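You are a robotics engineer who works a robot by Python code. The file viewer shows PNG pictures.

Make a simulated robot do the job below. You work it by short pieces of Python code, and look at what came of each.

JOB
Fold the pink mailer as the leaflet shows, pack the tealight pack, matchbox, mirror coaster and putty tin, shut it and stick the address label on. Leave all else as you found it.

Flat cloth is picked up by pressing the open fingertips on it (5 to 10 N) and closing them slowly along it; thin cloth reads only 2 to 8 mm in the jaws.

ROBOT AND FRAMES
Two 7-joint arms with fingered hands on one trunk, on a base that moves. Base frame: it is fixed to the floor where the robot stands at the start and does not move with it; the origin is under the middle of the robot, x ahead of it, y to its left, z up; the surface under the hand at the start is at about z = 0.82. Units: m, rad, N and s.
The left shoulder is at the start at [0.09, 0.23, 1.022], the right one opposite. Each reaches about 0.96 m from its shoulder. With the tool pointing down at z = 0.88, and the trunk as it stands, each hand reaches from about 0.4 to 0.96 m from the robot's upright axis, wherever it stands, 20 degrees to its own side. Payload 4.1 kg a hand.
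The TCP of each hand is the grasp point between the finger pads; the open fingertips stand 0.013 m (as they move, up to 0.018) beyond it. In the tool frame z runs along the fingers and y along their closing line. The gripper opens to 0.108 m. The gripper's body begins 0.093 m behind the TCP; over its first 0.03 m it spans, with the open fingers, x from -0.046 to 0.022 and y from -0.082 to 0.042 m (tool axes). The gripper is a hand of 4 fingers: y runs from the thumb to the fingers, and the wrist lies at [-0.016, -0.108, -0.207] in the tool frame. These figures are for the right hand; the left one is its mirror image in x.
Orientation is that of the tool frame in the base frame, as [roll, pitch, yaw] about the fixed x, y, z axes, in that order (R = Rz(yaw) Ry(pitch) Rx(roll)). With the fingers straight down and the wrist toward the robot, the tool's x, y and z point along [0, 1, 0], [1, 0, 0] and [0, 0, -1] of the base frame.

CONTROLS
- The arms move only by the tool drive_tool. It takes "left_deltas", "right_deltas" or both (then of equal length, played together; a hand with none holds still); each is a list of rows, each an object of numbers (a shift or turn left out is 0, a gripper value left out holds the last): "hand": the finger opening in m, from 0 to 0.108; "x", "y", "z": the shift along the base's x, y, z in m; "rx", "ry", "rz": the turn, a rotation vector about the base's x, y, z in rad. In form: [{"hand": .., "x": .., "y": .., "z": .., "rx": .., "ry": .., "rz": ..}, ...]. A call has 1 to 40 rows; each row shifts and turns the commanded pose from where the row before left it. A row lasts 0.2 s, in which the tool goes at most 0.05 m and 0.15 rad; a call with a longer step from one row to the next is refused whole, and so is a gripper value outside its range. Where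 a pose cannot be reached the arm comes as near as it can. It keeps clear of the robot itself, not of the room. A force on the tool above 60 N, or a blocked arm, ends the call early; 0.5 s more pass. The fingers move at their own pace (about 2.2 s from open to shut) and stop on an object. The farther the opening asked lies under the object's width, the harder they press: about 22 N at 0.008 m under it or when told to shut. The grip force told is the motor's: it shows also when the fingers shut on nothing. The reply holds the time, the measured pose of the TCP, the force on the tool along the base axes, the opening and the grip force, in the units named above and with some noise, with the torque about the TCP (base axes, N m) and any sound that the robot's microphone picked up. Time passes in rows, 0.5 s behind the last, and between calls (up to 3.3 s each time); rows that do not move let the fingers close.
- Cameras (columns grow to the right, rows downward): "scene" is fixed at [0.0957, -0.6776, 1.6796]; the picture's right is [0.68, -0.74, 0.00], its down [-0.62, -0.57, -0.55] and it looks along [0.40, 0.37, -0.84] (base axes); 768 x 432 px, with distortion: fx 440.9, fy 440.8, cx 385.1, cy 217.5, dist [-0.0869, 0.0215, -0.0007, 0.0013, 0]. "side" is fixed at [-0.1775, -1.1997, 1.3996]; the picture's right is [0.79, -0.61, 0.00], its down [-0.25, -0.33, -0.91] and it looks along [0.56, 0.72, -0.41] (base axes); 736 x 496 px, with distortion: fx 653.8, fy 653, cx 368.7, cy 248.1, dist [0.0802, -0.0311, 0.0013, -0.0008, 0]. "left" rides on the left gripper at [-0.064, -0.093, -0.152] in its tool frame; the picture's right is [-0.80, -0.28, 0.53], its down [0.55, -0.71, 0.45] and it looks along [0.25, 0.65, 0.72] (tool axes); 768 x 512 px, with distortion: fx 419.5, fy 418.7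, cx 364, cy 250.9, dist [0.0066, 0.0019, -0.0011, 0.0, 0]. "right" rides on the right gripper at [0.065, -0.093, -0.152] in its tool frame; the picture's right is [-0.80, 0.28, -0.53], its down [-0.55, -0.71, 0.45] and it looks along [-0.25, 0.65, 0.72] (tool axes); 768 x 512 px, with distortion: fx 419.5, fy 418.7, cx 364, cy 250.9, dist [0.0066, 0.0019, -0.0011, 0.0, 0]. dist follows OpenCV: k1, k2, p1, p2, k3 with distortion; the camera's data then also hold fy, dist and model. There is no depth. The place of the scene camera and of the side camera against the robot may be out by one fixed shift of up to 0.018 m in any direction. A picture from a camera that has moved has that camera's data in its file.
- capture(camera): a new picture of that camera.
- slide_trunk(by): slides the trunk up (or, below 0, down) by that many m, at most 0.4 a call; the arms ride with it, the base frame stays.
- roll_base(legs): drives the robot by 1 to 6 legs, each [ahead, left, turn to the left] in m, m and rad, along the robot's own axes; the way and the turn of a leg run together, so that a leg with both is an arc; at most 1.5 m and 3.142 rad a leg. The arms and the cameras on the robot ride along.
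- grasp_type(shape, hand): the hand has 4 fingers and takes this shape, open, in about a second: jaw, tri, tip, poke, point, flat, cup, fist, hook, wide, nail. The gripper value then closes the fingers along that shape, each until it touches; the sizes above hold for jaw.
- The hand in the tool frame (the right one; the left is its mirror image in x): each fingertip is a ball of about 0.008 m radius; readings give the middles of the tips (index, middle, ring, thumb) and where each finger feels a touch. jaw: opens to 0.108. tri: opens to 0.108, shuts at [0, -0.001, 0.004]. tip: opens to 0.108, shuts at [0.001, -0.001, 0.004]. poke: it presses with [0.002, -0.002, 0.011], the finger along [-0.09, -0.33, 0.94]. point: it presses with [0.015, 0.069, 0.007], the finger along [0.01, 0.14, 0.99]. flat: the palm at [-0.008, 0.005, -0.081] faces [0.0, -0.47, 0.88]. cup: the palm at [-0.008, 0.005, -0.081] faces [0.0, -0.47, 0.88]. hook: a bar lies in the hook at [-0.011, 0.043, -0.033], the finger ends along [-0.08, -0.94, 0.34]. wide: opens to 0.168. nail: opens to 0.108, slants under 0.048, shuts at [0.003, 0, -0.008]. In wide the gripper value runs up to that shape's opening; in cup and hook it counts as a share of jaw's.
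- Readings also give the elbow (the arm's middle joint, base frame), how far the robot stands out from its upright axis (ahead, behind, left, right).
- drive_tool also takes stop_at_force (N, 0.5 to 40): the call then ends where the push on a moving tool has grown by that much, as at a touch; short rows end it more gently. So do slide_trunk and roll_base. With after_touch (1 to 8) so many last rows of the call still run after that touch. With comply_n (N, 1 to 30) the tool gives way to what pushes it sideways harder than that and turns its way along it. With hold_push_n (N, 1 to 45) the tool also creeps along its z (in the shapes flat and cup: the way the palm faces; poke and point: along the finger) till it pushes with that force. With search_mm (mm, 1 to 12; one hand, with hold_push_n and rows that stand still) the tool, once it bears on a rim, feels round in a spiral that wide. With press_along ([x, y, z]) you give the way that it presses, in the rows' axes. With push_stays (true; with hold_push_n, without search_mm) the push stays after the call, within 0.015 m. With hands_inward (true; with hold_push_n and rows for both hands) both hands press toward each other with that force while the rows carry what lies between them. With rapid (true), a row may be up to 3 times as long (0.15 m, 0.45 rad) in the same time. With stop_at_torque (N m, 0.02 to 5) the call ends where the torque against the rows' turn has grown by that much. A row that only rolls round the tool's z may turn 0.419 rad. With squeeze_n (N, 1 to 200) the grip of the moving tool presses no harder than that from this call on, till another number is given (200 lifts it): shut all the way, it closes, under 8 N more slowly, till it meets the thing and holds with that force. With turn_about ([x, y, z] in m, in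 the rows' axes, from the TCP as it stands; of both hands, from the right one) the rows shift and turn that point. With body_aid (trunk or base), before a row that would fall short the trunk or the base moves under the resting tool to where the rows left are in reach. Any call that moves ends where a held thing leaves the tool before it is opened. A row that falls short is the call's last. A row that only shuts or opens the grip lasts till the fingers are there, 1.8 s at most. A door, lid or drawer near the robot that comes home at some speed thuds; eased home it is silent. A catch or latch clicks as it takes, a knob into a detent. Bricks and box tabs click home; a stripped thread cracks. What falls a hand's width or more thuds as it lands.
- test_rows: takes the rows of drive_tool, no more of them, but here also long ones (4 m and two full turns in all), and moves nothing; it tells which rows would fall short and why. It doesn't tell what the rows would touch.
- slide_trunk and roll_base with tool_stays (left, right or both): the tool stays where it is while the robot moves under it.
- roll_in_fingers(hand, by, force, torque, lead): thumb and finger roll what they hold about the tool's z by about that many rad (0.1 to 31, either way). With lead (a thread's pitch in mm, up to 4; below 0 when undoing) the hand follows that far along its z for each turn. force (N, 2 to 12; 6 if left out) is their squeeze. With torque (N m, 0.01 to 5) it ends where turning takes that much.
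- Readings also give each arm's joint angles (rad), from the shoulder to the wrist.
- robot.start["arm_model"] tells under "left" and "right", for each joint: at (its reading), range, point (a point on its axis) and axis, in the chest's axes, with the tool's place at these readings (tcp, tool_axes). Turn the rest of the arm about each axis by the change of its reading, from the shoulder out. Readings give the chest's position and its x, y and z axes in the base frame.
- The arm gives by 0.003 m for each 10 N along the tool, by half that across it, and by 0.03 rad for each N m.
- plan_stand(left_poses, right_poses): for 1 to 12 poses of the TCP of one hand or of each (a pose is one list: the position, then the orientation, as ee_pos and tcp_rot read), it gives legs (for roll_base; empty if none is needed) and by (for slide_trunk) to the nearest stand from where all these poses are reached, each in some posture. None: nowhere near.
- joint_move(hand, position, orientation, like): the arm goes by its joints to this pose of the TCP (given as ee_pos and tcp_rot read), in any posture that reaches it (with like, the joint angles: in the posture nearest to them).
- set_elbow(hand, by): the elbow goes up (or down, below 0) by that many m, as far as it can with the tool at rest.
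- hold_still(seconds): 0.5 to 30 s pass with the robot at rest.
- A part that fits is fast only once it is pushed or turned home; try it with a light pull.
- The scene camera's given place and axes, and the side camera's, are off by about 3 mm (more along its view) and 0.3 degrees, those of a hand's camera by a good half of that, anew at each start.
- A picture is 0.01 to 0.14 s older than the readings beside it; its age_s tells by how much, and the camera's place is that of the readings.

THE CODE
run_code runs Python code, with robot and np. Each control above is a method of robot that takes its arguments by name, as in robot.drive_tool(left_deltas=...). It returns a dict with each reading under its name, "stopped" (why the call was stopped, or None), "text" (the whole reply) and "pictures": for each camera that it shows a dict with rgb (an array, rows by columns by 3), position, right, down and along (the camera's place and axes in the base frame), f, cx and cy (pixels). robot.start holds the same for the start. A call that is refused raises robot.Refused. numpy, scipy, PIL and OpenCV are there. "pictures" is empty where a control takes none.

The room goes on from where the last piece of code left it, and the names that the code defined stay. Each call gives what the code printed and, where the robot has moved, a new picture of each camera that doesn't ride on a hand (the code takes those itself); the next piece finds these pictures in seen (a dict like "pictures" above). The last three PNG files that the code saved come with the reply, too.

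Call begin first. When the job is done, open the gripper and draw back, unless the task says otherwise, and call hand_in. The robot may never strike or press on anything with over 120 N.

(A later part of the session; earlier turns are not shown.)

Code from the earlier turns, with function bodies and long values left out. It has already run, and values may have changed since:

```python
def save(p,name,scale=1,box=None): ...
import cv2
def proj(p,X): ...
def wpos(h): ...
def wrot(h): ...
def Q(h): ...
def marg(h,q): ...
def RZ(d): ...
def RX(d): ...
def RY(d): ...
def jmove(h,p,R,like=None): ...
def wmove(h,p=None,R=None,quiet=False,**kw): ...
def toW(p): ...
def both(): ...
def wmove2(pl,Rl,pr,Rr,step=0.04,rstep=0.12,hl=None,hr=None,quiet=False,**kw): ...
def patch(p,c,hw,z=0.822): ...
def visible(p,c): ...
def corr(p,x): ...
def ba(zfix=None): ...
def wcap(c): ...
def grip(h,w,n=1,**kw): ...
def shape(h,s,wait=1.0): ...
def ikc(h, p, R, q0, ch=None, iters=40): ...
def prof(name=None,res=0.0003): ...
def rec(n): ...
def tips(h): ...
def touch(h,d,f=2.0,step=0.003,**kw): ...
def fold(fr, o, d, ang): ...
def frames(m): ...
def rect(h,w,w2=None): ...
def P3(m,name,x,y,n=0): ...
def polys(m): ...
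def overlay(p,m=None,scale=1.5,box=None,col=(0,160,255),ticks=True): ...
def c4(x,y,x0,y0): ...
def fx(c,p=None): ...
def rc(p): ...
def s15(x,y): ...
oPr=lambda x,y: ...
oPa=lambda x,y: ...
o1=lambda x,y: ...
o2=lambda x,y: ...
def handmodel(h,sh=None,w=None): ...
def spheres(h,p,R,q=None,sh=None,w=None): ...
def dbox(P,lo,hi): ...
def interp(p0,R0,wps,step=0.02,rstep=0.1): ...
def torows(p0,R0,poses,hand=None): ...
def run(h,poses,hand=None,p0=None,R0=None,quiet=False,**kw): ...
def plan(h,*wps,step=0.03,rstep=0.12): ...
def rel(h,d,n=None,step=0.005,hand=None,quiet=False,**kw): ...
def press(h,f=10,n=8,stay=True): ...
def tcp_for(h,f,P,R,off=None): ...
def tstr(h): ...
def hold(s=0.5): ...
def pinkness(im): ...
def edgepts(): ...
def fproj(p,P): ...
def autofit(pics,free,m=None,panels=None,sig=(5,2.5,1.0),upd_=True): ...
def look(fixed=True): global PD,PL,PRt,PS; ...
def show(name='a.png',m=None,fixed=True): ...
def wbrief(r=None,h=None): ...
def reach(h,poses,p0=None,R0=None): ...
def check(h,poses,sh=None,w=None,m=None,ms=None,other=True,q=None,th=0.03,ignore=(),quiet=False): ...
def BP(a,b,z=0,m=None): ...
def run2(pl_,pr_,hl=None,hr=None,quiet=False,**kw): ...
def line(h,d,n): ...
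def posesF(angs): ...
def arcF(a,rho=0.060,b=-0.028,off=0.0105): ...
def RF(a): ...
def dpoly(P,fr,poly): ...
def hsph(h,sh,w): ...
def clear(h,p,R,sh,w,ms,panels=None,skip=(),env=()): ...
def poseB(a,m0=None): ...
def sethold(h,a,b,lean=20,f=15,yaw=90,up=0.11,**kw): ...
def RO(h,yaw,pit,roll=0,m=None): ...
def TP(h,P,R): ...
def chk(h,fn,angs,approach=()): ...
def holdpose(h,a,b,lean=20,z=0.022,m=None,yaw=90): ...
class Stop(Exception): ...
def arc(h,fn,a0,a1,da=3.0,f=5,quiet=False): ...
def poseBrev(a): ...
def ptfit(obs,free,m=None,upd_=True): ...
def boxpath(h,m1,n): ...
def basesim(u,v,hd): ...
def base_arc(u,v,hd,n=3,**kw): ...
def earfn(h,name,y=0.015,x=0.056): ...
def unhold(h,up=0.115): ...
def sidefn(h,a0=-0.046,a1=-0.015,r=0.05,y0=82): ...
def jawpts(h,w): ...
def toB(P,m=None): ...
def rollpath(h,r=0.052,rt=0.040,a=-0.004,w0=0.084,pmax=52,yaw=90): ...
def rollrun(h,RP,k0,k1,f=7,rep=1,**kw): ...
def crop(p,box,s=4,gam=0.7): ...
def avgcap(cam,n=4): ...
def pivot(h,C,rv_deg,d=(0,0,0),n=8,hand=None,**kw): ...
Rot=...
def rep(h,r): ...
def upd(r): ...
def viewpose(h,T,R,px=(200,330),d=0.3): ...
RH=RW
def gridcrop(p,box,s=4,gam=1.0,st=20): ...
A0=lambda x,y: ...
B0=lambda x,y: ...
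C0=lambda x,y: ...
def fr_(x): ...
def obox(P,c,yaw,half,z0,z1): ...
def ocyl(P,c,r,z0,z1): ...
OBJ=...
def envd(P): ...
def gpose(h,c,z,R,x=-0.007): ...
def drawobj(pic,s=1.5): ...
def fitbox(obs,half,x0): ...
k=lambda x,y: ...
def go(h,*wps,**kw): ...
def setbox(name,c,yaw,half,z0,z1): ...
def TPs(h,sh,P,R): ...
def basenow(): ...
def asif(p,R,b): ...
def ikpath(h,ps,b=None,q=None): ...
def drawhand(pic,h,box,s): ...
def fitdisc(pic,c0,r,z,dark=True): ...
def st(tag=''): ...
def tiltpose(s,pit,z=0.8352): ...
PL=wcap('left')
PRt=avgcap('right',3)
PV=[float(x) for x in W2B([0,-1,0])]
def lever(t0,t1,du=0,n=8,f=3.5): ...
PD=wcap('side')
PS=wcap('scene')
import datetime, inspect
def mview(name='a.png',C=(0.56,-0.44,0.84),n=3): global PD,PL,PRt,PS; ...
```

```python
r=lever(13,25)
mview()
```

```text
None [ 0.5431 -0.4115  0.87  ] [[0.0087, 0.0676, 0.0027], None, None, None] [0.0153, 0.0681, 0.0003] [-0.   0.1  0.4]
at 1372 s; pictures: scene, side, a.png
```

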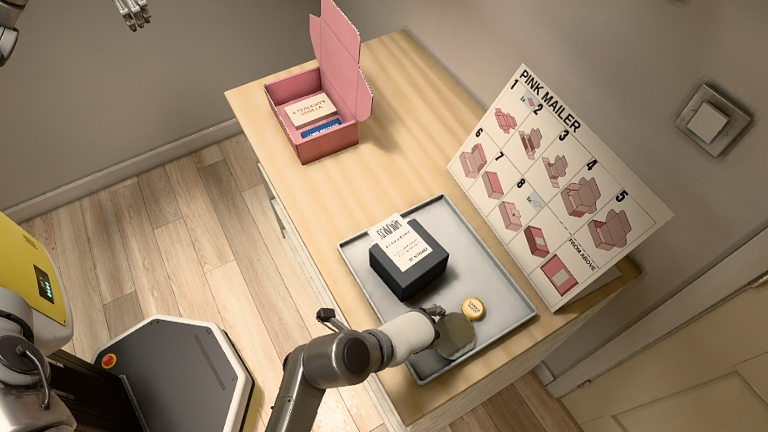

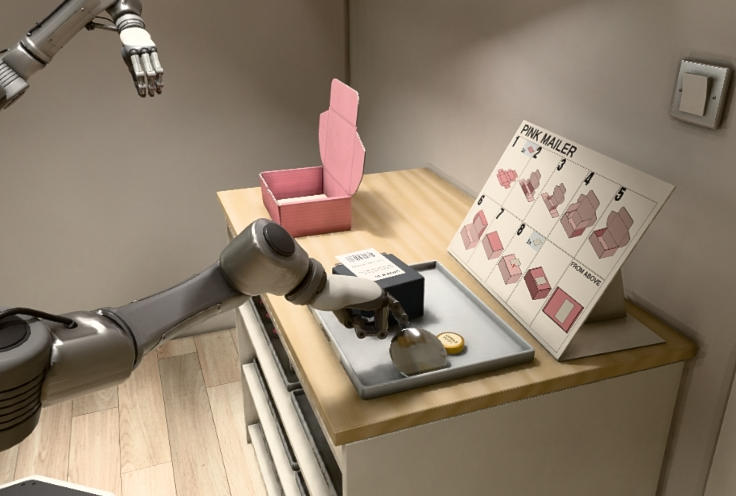

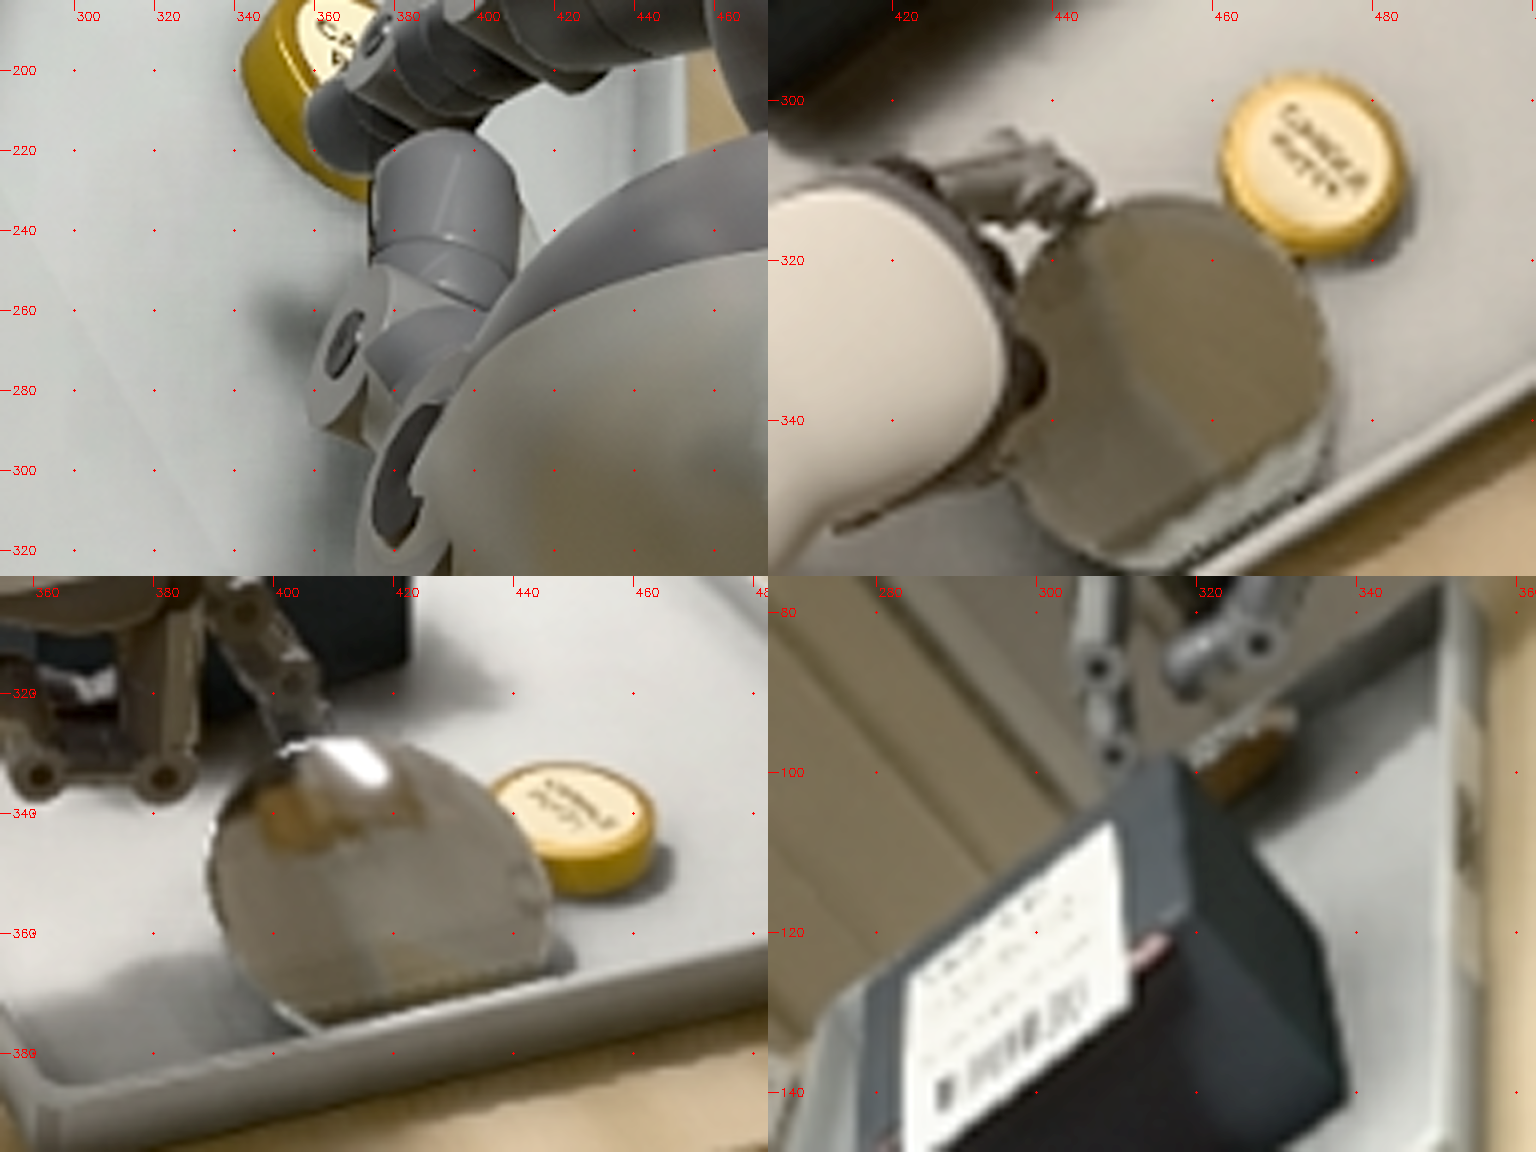

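```python
def mcirc(x,r=0.04375,n=72,off=0.0):
    C=np.array(x[:3]);Rm=Rot.from_rotvec(np.radians([x[3],x[4],0]));t=np.linspace(0,2*np.pi,n,endpoint=False)
    return C+Rm.apply(np.stack([r*np.cos(t),r*np.sin(t),0*t+off],1))
def mdraw(x,name='b.png',C=None,pics=None):
    ims=[]
    for p,hw,s in (pics or ((PS,48,8),(PD,64,6))):
        c=proj(p,np.array([C or x[:3]]))[0];H,W_=p['rgb'].shape[:2]
        x0=int(np.clip(c[0]-hw,0,W_-2*hw));y0=int(np.clip(c[1]-hw*0.75,0,H-1.5*hw))
        im=gridcrop(p,(x0,y0,x0+2*hw,y0+int(1.5*hw)),s,0.8).copy()
        for off,col in((0.00325,(0,255,0)),(-0.00325,(0,120,255))):
            q=(proj(p,mcirc(x,off=off))-[x0,y0]+.5)*s
            for a in q: cv2.circle(im,(int(a[0]),int(a[1])),1,col,-1)
        for T in tips('right')[[0,3]]:
            a=(proj(p,T[None])[0]-[x0,y0]+.5)*s;cv2.circle(im,(int(a[0]),int(a[1])),3,(255,0,255),-1)
        ims.append(im)
    save(np.hstack(ims),name)
# hand-picked rim points of the top face
ps=np.array([(1160,200),(1230,212),(1290,265),(1320,330),(1332,400),(1020,290),(1050,240),(1010,440),(1060,515),(1110,555)]);ps=(ps-[768,0])/8-.5
c=proj(PS,np.array([[0.56,-0.44,0.84]]))[0];ps+=[int(c[0]-48),int(c[1]-36)]
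pd_=np.array([(210,880),(220,820),(260,768),(400,738),(460,762),(520,830),(550,900),(548,950),(235,965),(275,1005)]);pd_=(pd_-[0,576])/6-.5
c=proj(PD,np.array([[0.56,-0.44,0.84]]))[0];pd_+=[int(c[0]-64),int(c[1]-48)]
from scipy.optimize import least_squares
def res(x):
    o=[]
    for p,pp in((PS,ps),(PD,pd_)):
        q=proj(p,mcirc(x,n=720,off=0.003));o+=list(np.linalg.norm(q[None]-pp[:,None],axis=2).min(1))
    return o
s=least_squares(res,[0.548,-0.455,0.847,25,0],x_scale=[.001,.001,.001,1,1],diff_step=1e-3);print(s.x,np.round(s.fun,1));XM=s.x
mdraw(XM);st();print(tips('right'))
```

```text
[ 0.5475 -0.4594  0.8472 31.2211  3.1953] [1.  1.4 1.9 1.8 0.6 0.9 1.3 0.4 0.5 0.1 0.7 0.8 0.8 0.8 1.3 0.4 0.9 0.7 0.1 0.5]
 w 0.1039 gf 0.1 tipz [0.87   0.8916] d 0.0453 F [-0.   0.1  0.4] tcpz 0.8564 [[0.0153, 0.0681, 0.0003], [0.0102, 0.0339, -0.0289]] [[0.0087, 0.0676, 0.0027], None]
[[ 0.5431 -0.4115  0.87  ]
 [ 0.4557 -0.4372  0.9141]
 [ 0.4525 -0.4544  0.9202]
 [ 0.5037 -0.4167  0.8916]]
at 1372 s; pictures: b.png
```

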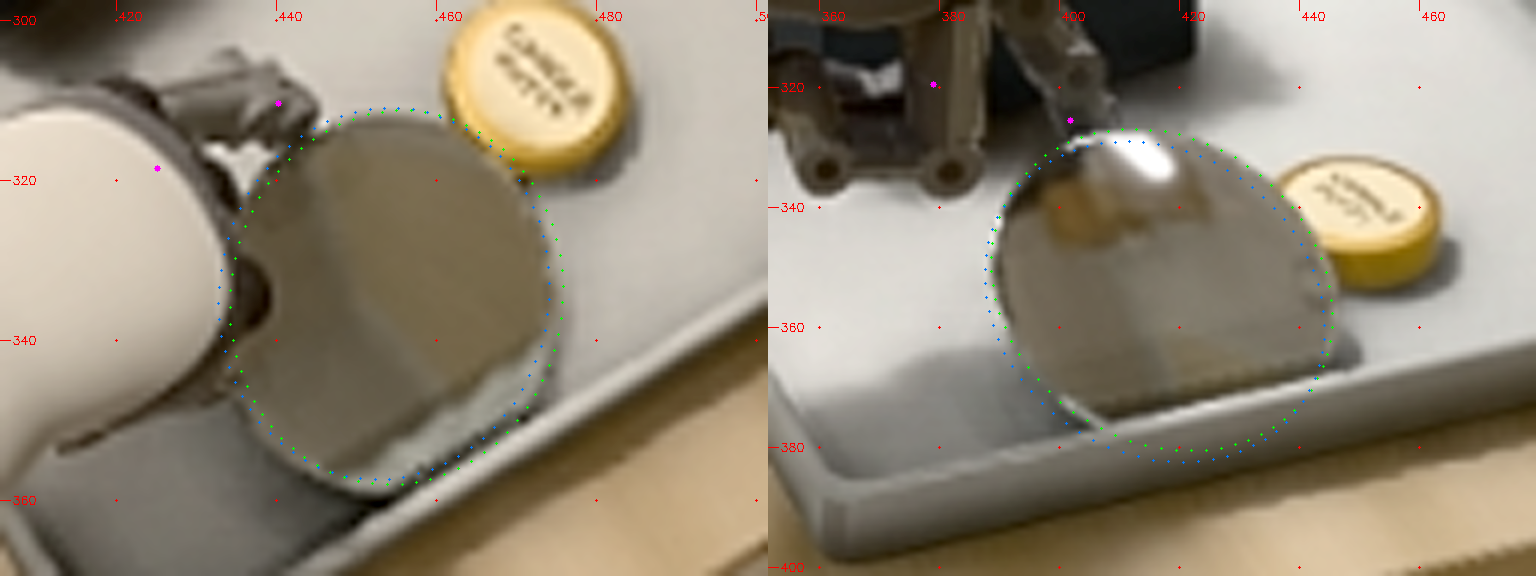

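```python
r=upd(robot.drive_tool(right_deltas=[{}]*6,hold_push_n=3,press_along=PV));print(r['stopped']);st();print(tips('right')[0])
mview();
```

```text
None
 w 0.0002 gf 0.1 tipz [0.8715 0.8931] d 0.0453 F [0.  1.2 0. ] tcpz 0.8578 [[0.0153, 0.0681, 0.0003], [0.0102, 0.0339, -0.0289]] [[0.0104, 0.0682, 0.0026], None]
[ 0.5442 -0.4129  0.8715]
at 1373 s; pictures: scene, side, a.png
```

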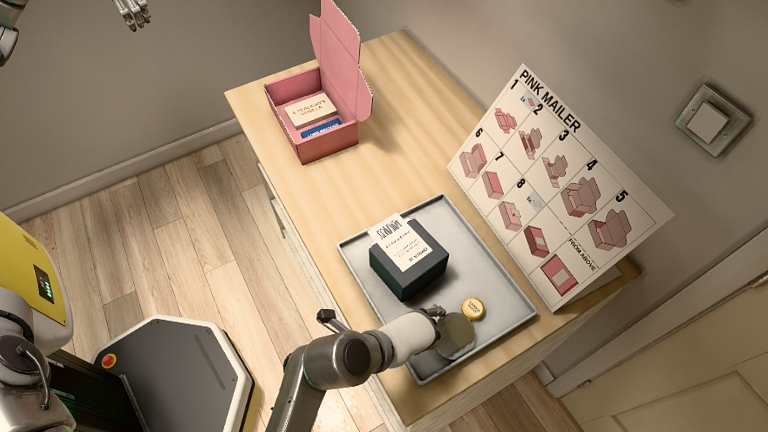

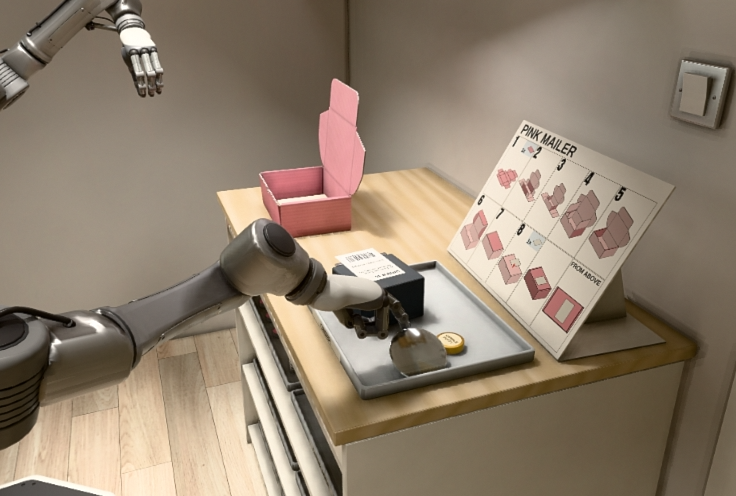

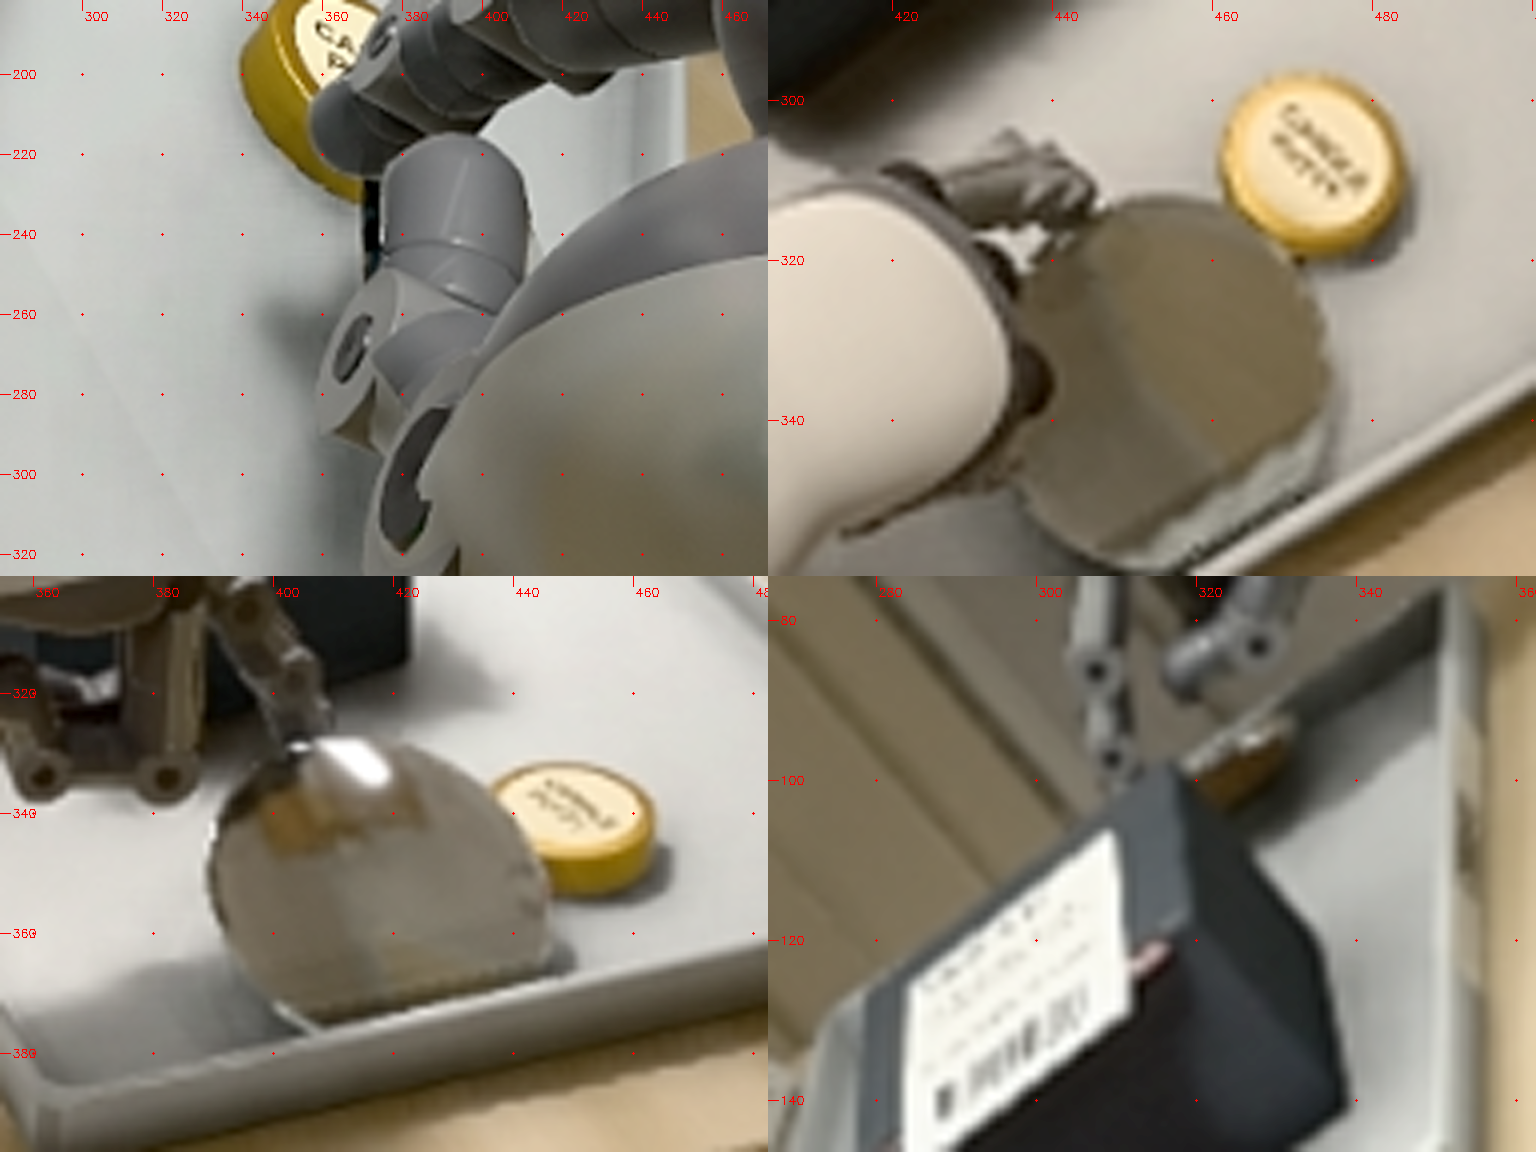

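```python
def ddisc(P,x,r=0.04375,t=0.00325):
    Rm=Rot.from_rotvec(np.radians([x[3],x[4],0]));L=Rm.inv().apply(P-np.array(x[:3]))
    a=np.hypot(L[:,0],L[:,1])-r;b=np.abs(L[:,2])-t
    return np.hypot(np.maximum(a,0),np.maximum(b,0))+np.minimum(np.maximum(a,b),0)
p0,R0=wpos('right'),wrot('right');tl=np.radians(28)
def rollp(ph,ph0=-4):
    a,a0=np.radians(ph),np.radians(ph0);Rr=0.049
    return np.array([0.0437*(a-a0)+Rr*(np.sin(a)-np.sin(a0)),Rr*(np.cos(a)-np.cos(a0))*np.cos(tl),Rr*(np.cos(a)-np.cos(a0))*np.sin(tl)]),0.0437*(a-a0)
for ph in(-4,10,24,30):
    d,c=rollp(ph);P,r,N=spheres('right',p0+d,R0,Q('right'),None,None);x=XM.copy();x[0]+=c;x[2]=0.8495;x[3]=28;x[4]=0
    D=ddisc(P,x)-r;o=np.argsort(D)[:6];print(ph,d.round(4),round(c,4),[(N[j],round(D[j]*1e3,1)) for j in o])
check('right',[(p0+rollp(a)[0],R0) for a in(-4,10,24,30)])
```

```text
-4 [0. 0. 0.] 0.0 [('idxTIP', np.float64(-0.3)), ('idx2', np.float64(1.8)), ('idx2', np.float64(5.0)), ('idx1', np.float64(10.6)), ('idx1', np.float64(16.8)), ('idx1', np.float64(23.3))]
10 [ 0.0226 -0.0006 -0.0003] 0.0107 [('idxTIP', np.float64(-0.3)), ('idx2', np.float64(1.0)), ('idx2', np.float64(3.5)), ('idx1', np.float64(8.7)), ('idx1', np.float64(14.6)), ('thumbTIP', np.float64(18.1))]
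24 [ 0.0447 -0.0036 -0.0019] 0.0214 [('idxTIP', np.float64(-0.4)), ('idx2', np.float64(-0.1)), ('idx2', np.float64(1.7)), ('idx1', np.float64(6.5)), ('thumb2', np.float64(12.0)), ('idx1', np.float64(12.2))]
30 [ 0.0539 -0.0057 -0.003 ] 0.0259 [('idx2', np.float64(-0.6)), ('idxTIP', np.float64(-0.5)), ('idx2', np.float64(0.8)), ('idx1', np.float64(5.6)), ('thumb2', np.float64(9.0)), ('thumb2', np.float64(9.2))]
  chk right n 4 jm 0.44  tin:19(idxTIP@3) disp:58(thumb1@1)
at 1373 s; pictures: none, as the robot has not moved
```

```python
p0,R0=wpos('right'),wrot('right')
ps=[(p0,R0)]*3+[(p0+rollp(a)[0],R0) for a in np.linspace(-4,22,14)[1:]]
r=run('right',ps,quiet=True,hold_push_n=3,press_along=PV);print(r['stopped']);st();print(tips('right')[0])
mview()
```

```text
None
 w 0.0002 gf 0.1 tipz [0.8692 0.8907] d 0.0453 F [0.3 3.3 1.3] tcpz 0.8554 [[0.0153, 0.0681, 0.0003], [0.0102, 0.0339, -0.0289]] [[0.0099, 0.0648, 0.0021], None]
[ 0.5856 -0.416   0.8692]
at 1377 s; pictures: scene, side, a.png
```

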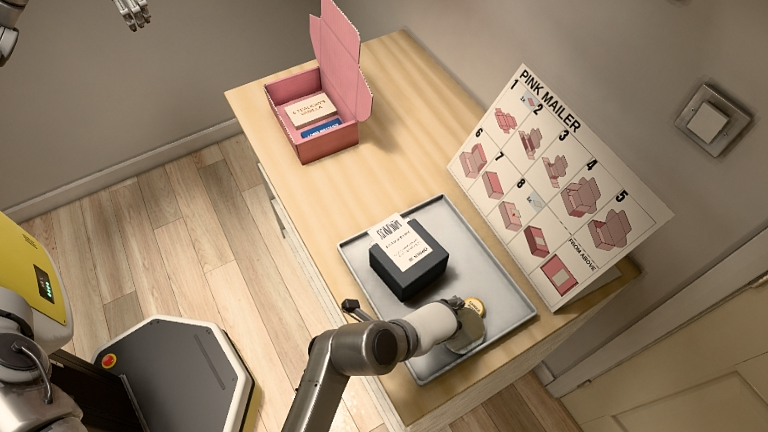

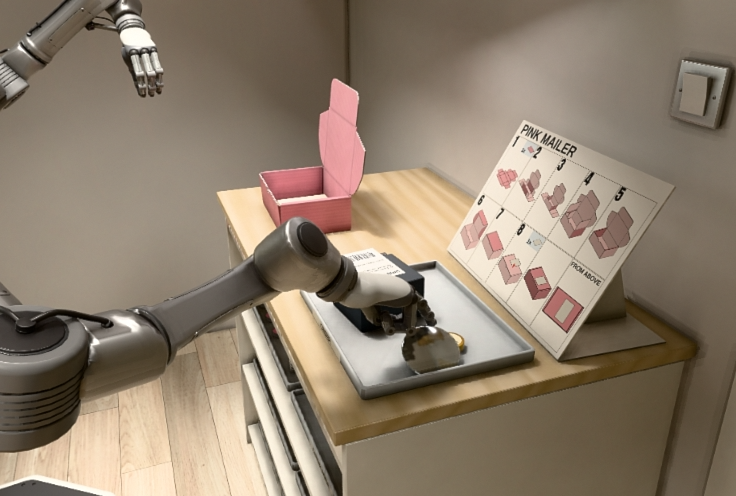

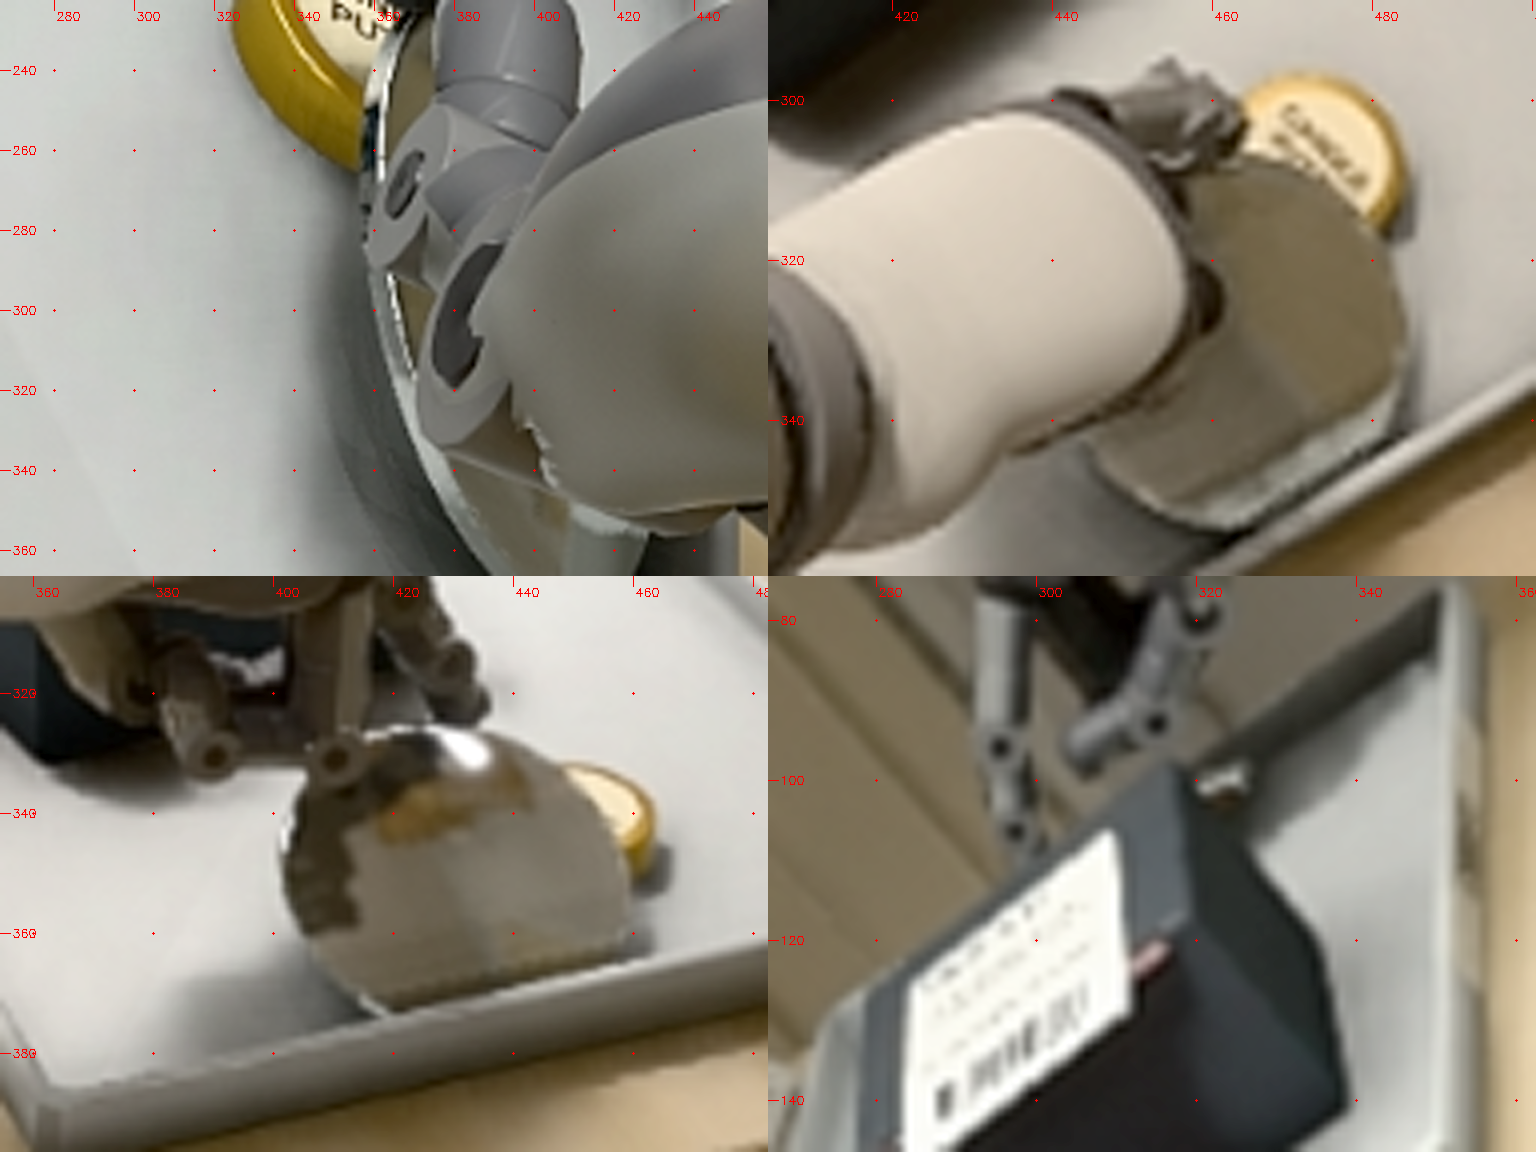

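```python
r=lever(27,16,n=10,f=2.0);st()
mview()
```

```text
None [ 0.5858 -0.411   0.8533] [[0.0106, 0.0655, 0.0034], None, None, None] [0.0153, 0.0681, 0.0003] [0.5 3.9 2.2]
 w 0.0002 gf 0.1 tipz [0.8533 0.8747] d 0.0453 F [0.5 3.9 2.2] tcpz 0.8394 [[0.0153, 0.0681, 0.0003], [0.0102, 0.0339, -0.0289]] [[0.0106, 0.0655, 0.0034], None]
at 1379 s; pictures: scene, side, a.png
```

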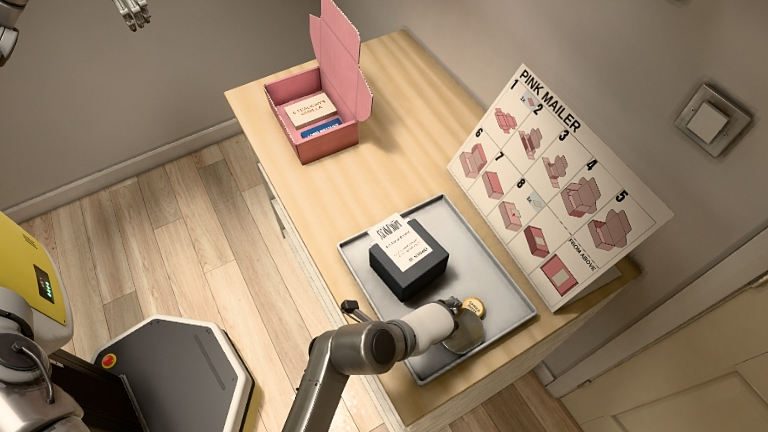

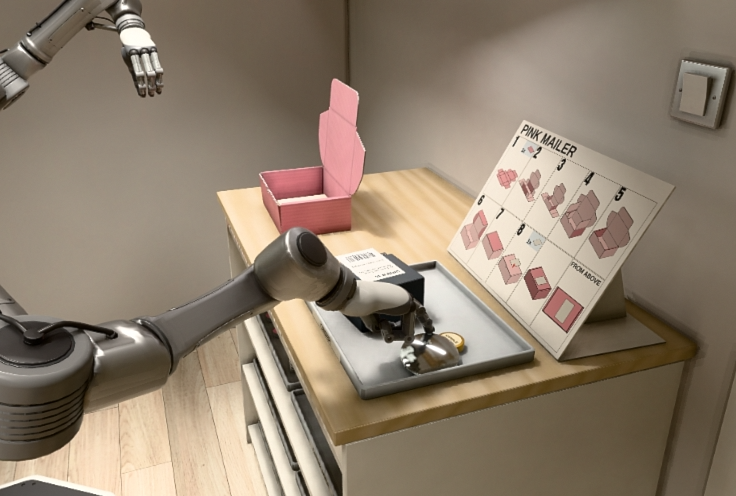

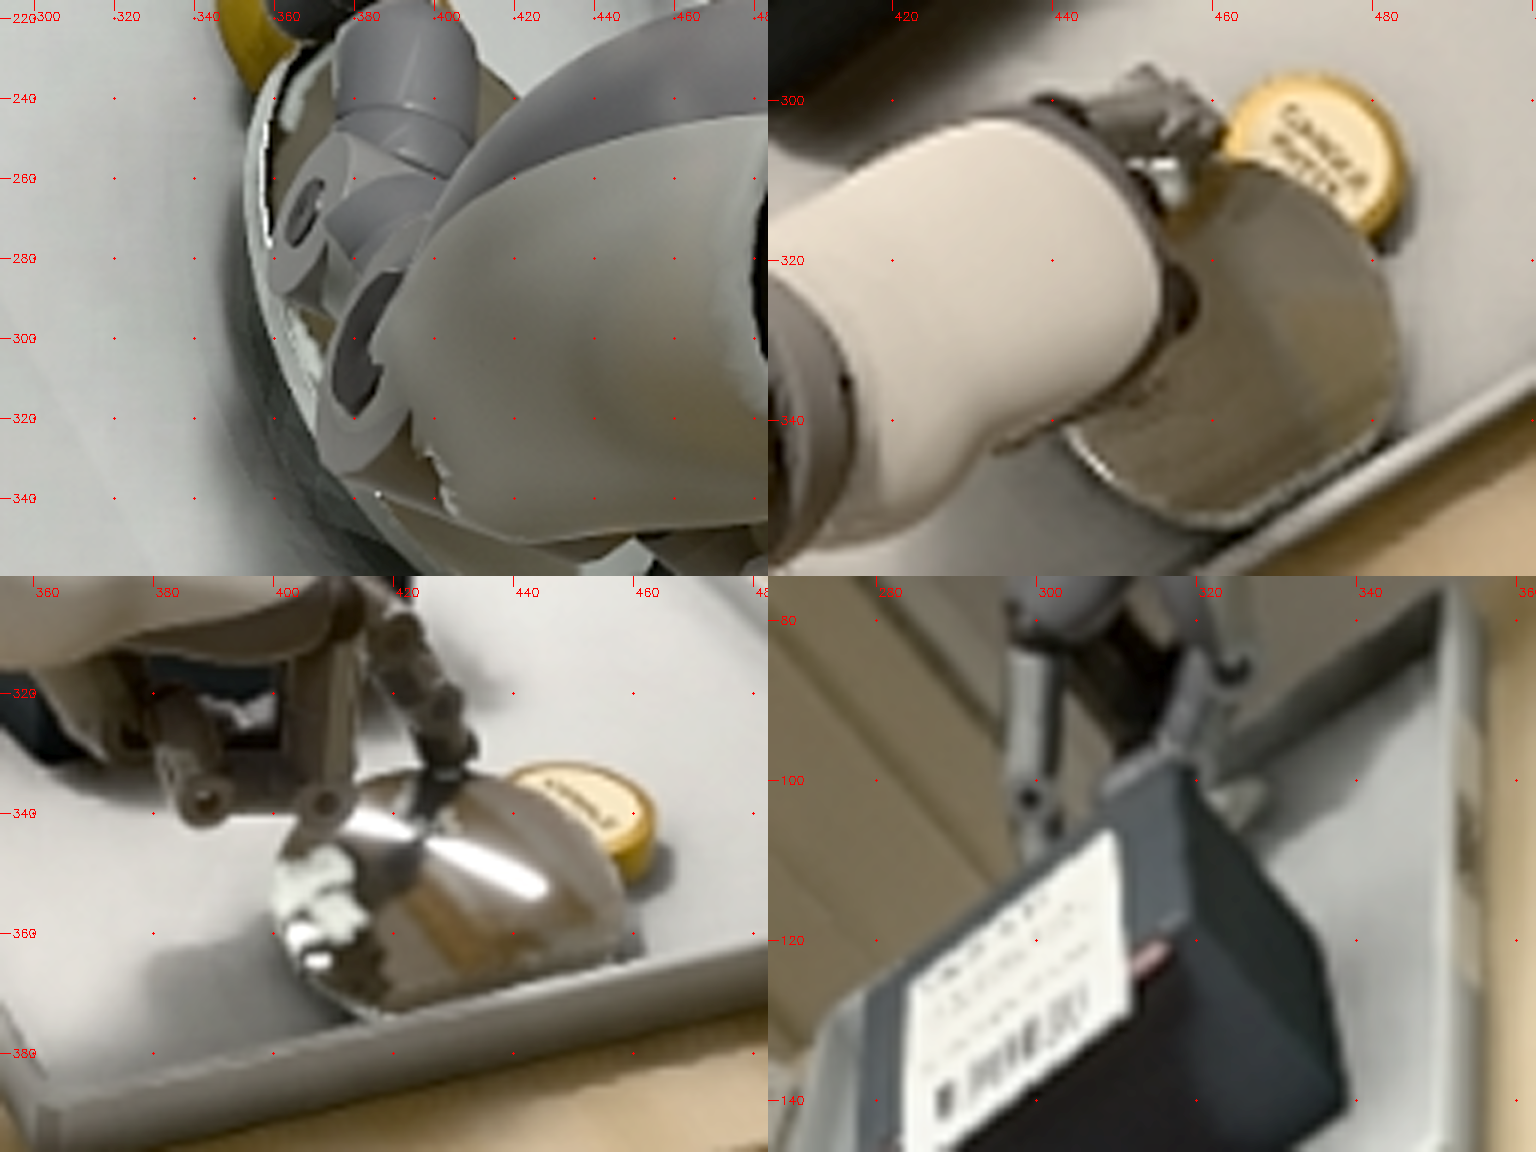

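```python
r=rel('right',(0.001,0.005,-0.001),n=8);st()
r=rel('right',(0.0,0.006,0.002),n=4);st()
r=rel('right',(-0.01,0.0,0.06),step=0.01);st()
mview()
```

```text
R p [ 0.5191 -0.4224  0.8378] y [0.98 0.   0.21] z [ 0.21  0.   -0.98] F [-0.4 -0.3  1.3] w 0.104 q [ 0.43  1.3  -0.63  1.95  0.56 -0.93  1.08] touch []
 w 0.104 gf 0.1 tipz [0.852  0.8731] d 0.044 F [-0.4 -0.3  1.3] tcpz 0.8378 [[0.0139, 0.0671, -0.0003], [0.0102, 0.0339, -0.0289]] None
R p [ 0.5188 -0.4167  0.8391] y [ 0.98 -0.    0.21] z [ 0.21 -0.   -0.98] F [0.7 1.2 0. ] w 0.0001 q [ 0.44  1.29 -0.63  1.95  0.55 -0.94  1.08] touch []
 w 0.0001 gf 0.1 tipz [0.8537 0.8744] d 0.0436 F [0.7 1.2 0. ] tcpz 0.8391 [[0.015, 0.0669, -0.0008], [0.0102, 0.0339, -0.0289]] None
R p [ 0.5077 -0.417   0.899 ] y [ 0.98 -0.    0.21] z [ 0.21 -0.   -0.98] F [-0.8  0.2  0.9] w 0.0001 q [ 0.48  1.39 -0.58  2.04  0.67 -1.01  1.08] touch []
 w 0.0001 gf 0.0 tipz [0.9136 0.9343] d 0.0436 F [-0.8  0.2  0.9] tcpz 0.899 [[0.015, 0.0669, -0.0008], [0.0102, 0.0339, -0.0289]] None
at 1384 s; pictures: scene, side, a.png
```

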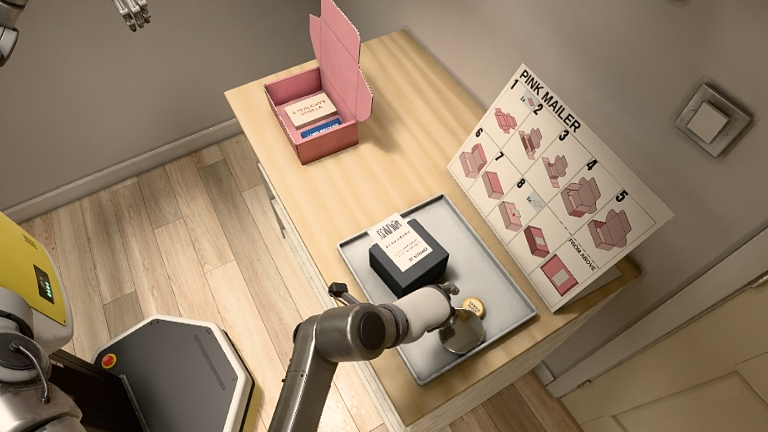

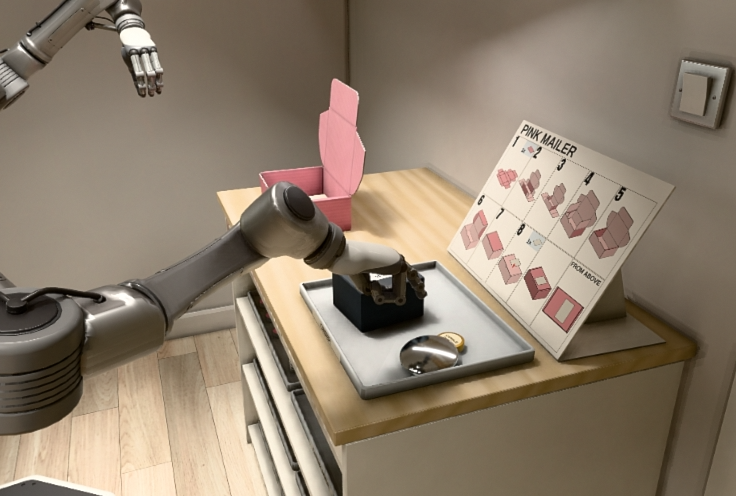

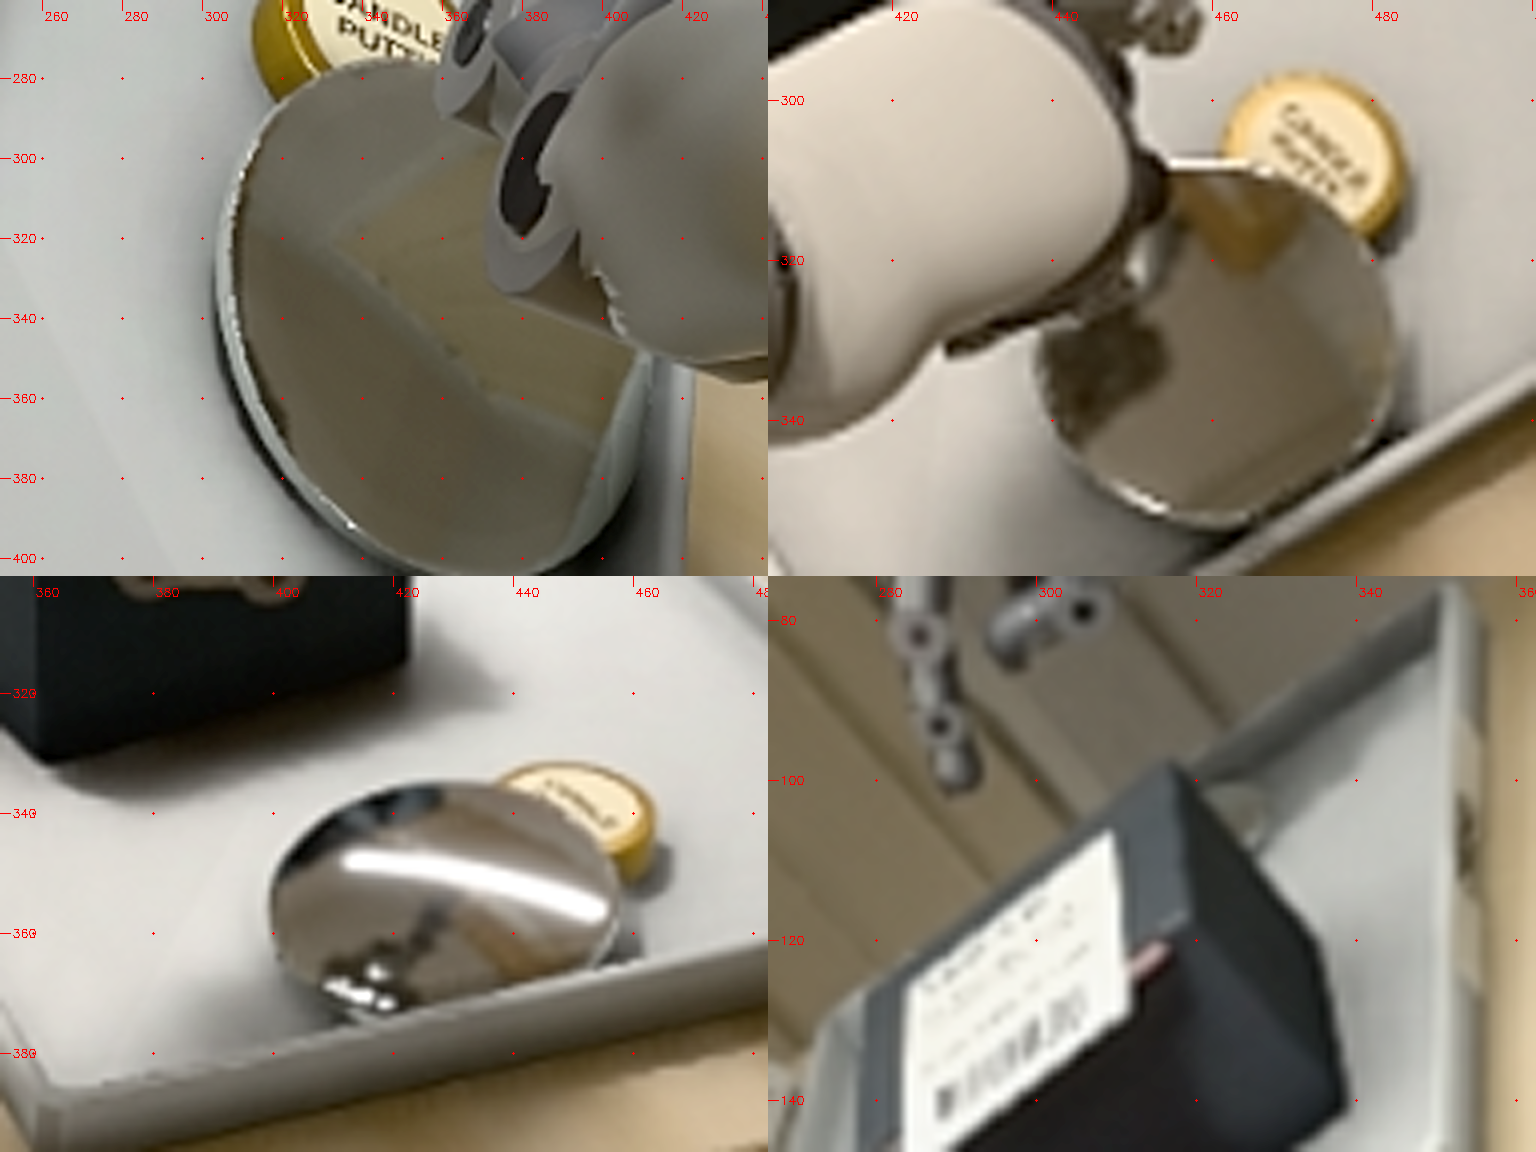

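```python
R=RH('right',0,0)
p,_=viewpose('right',(0.568,-0.454,0.84),R,px=(230,400),d=0.22);print(p)
p[2]=max(p[2],0.93)
go('right',(wpos('right')+[0,0,0.04],wrot('right')),(p,R))
shape('right','tip');grip('right',0.1)
V1=avgcap('right',3);PS=avgcap('scene',4);PD=avgcap('side',4)
x0=np.array([0.568,-0.454,0.839,8,-10])
mdraw(x0,pics=((V1,128,3),(PS,48,8)));mdraw(x0,'c.png',pics=((PD,64,6),))
```

```text
[ 0.6    -0.4813  0.896 ]
  chk right n 6 jm 0.46  
R p [ 0.601  -0.4803  0.9296] y [1. 0. 0.] z [ 0.  0. -1.] F [ 0.2 -0.   0.5] w 0.0001 q [ 0.87  1.26 -0.68  1.51  1.12 -1.14  0.56] touch []
at 1388 s; pictures: scene, side, b.png, c.png
```

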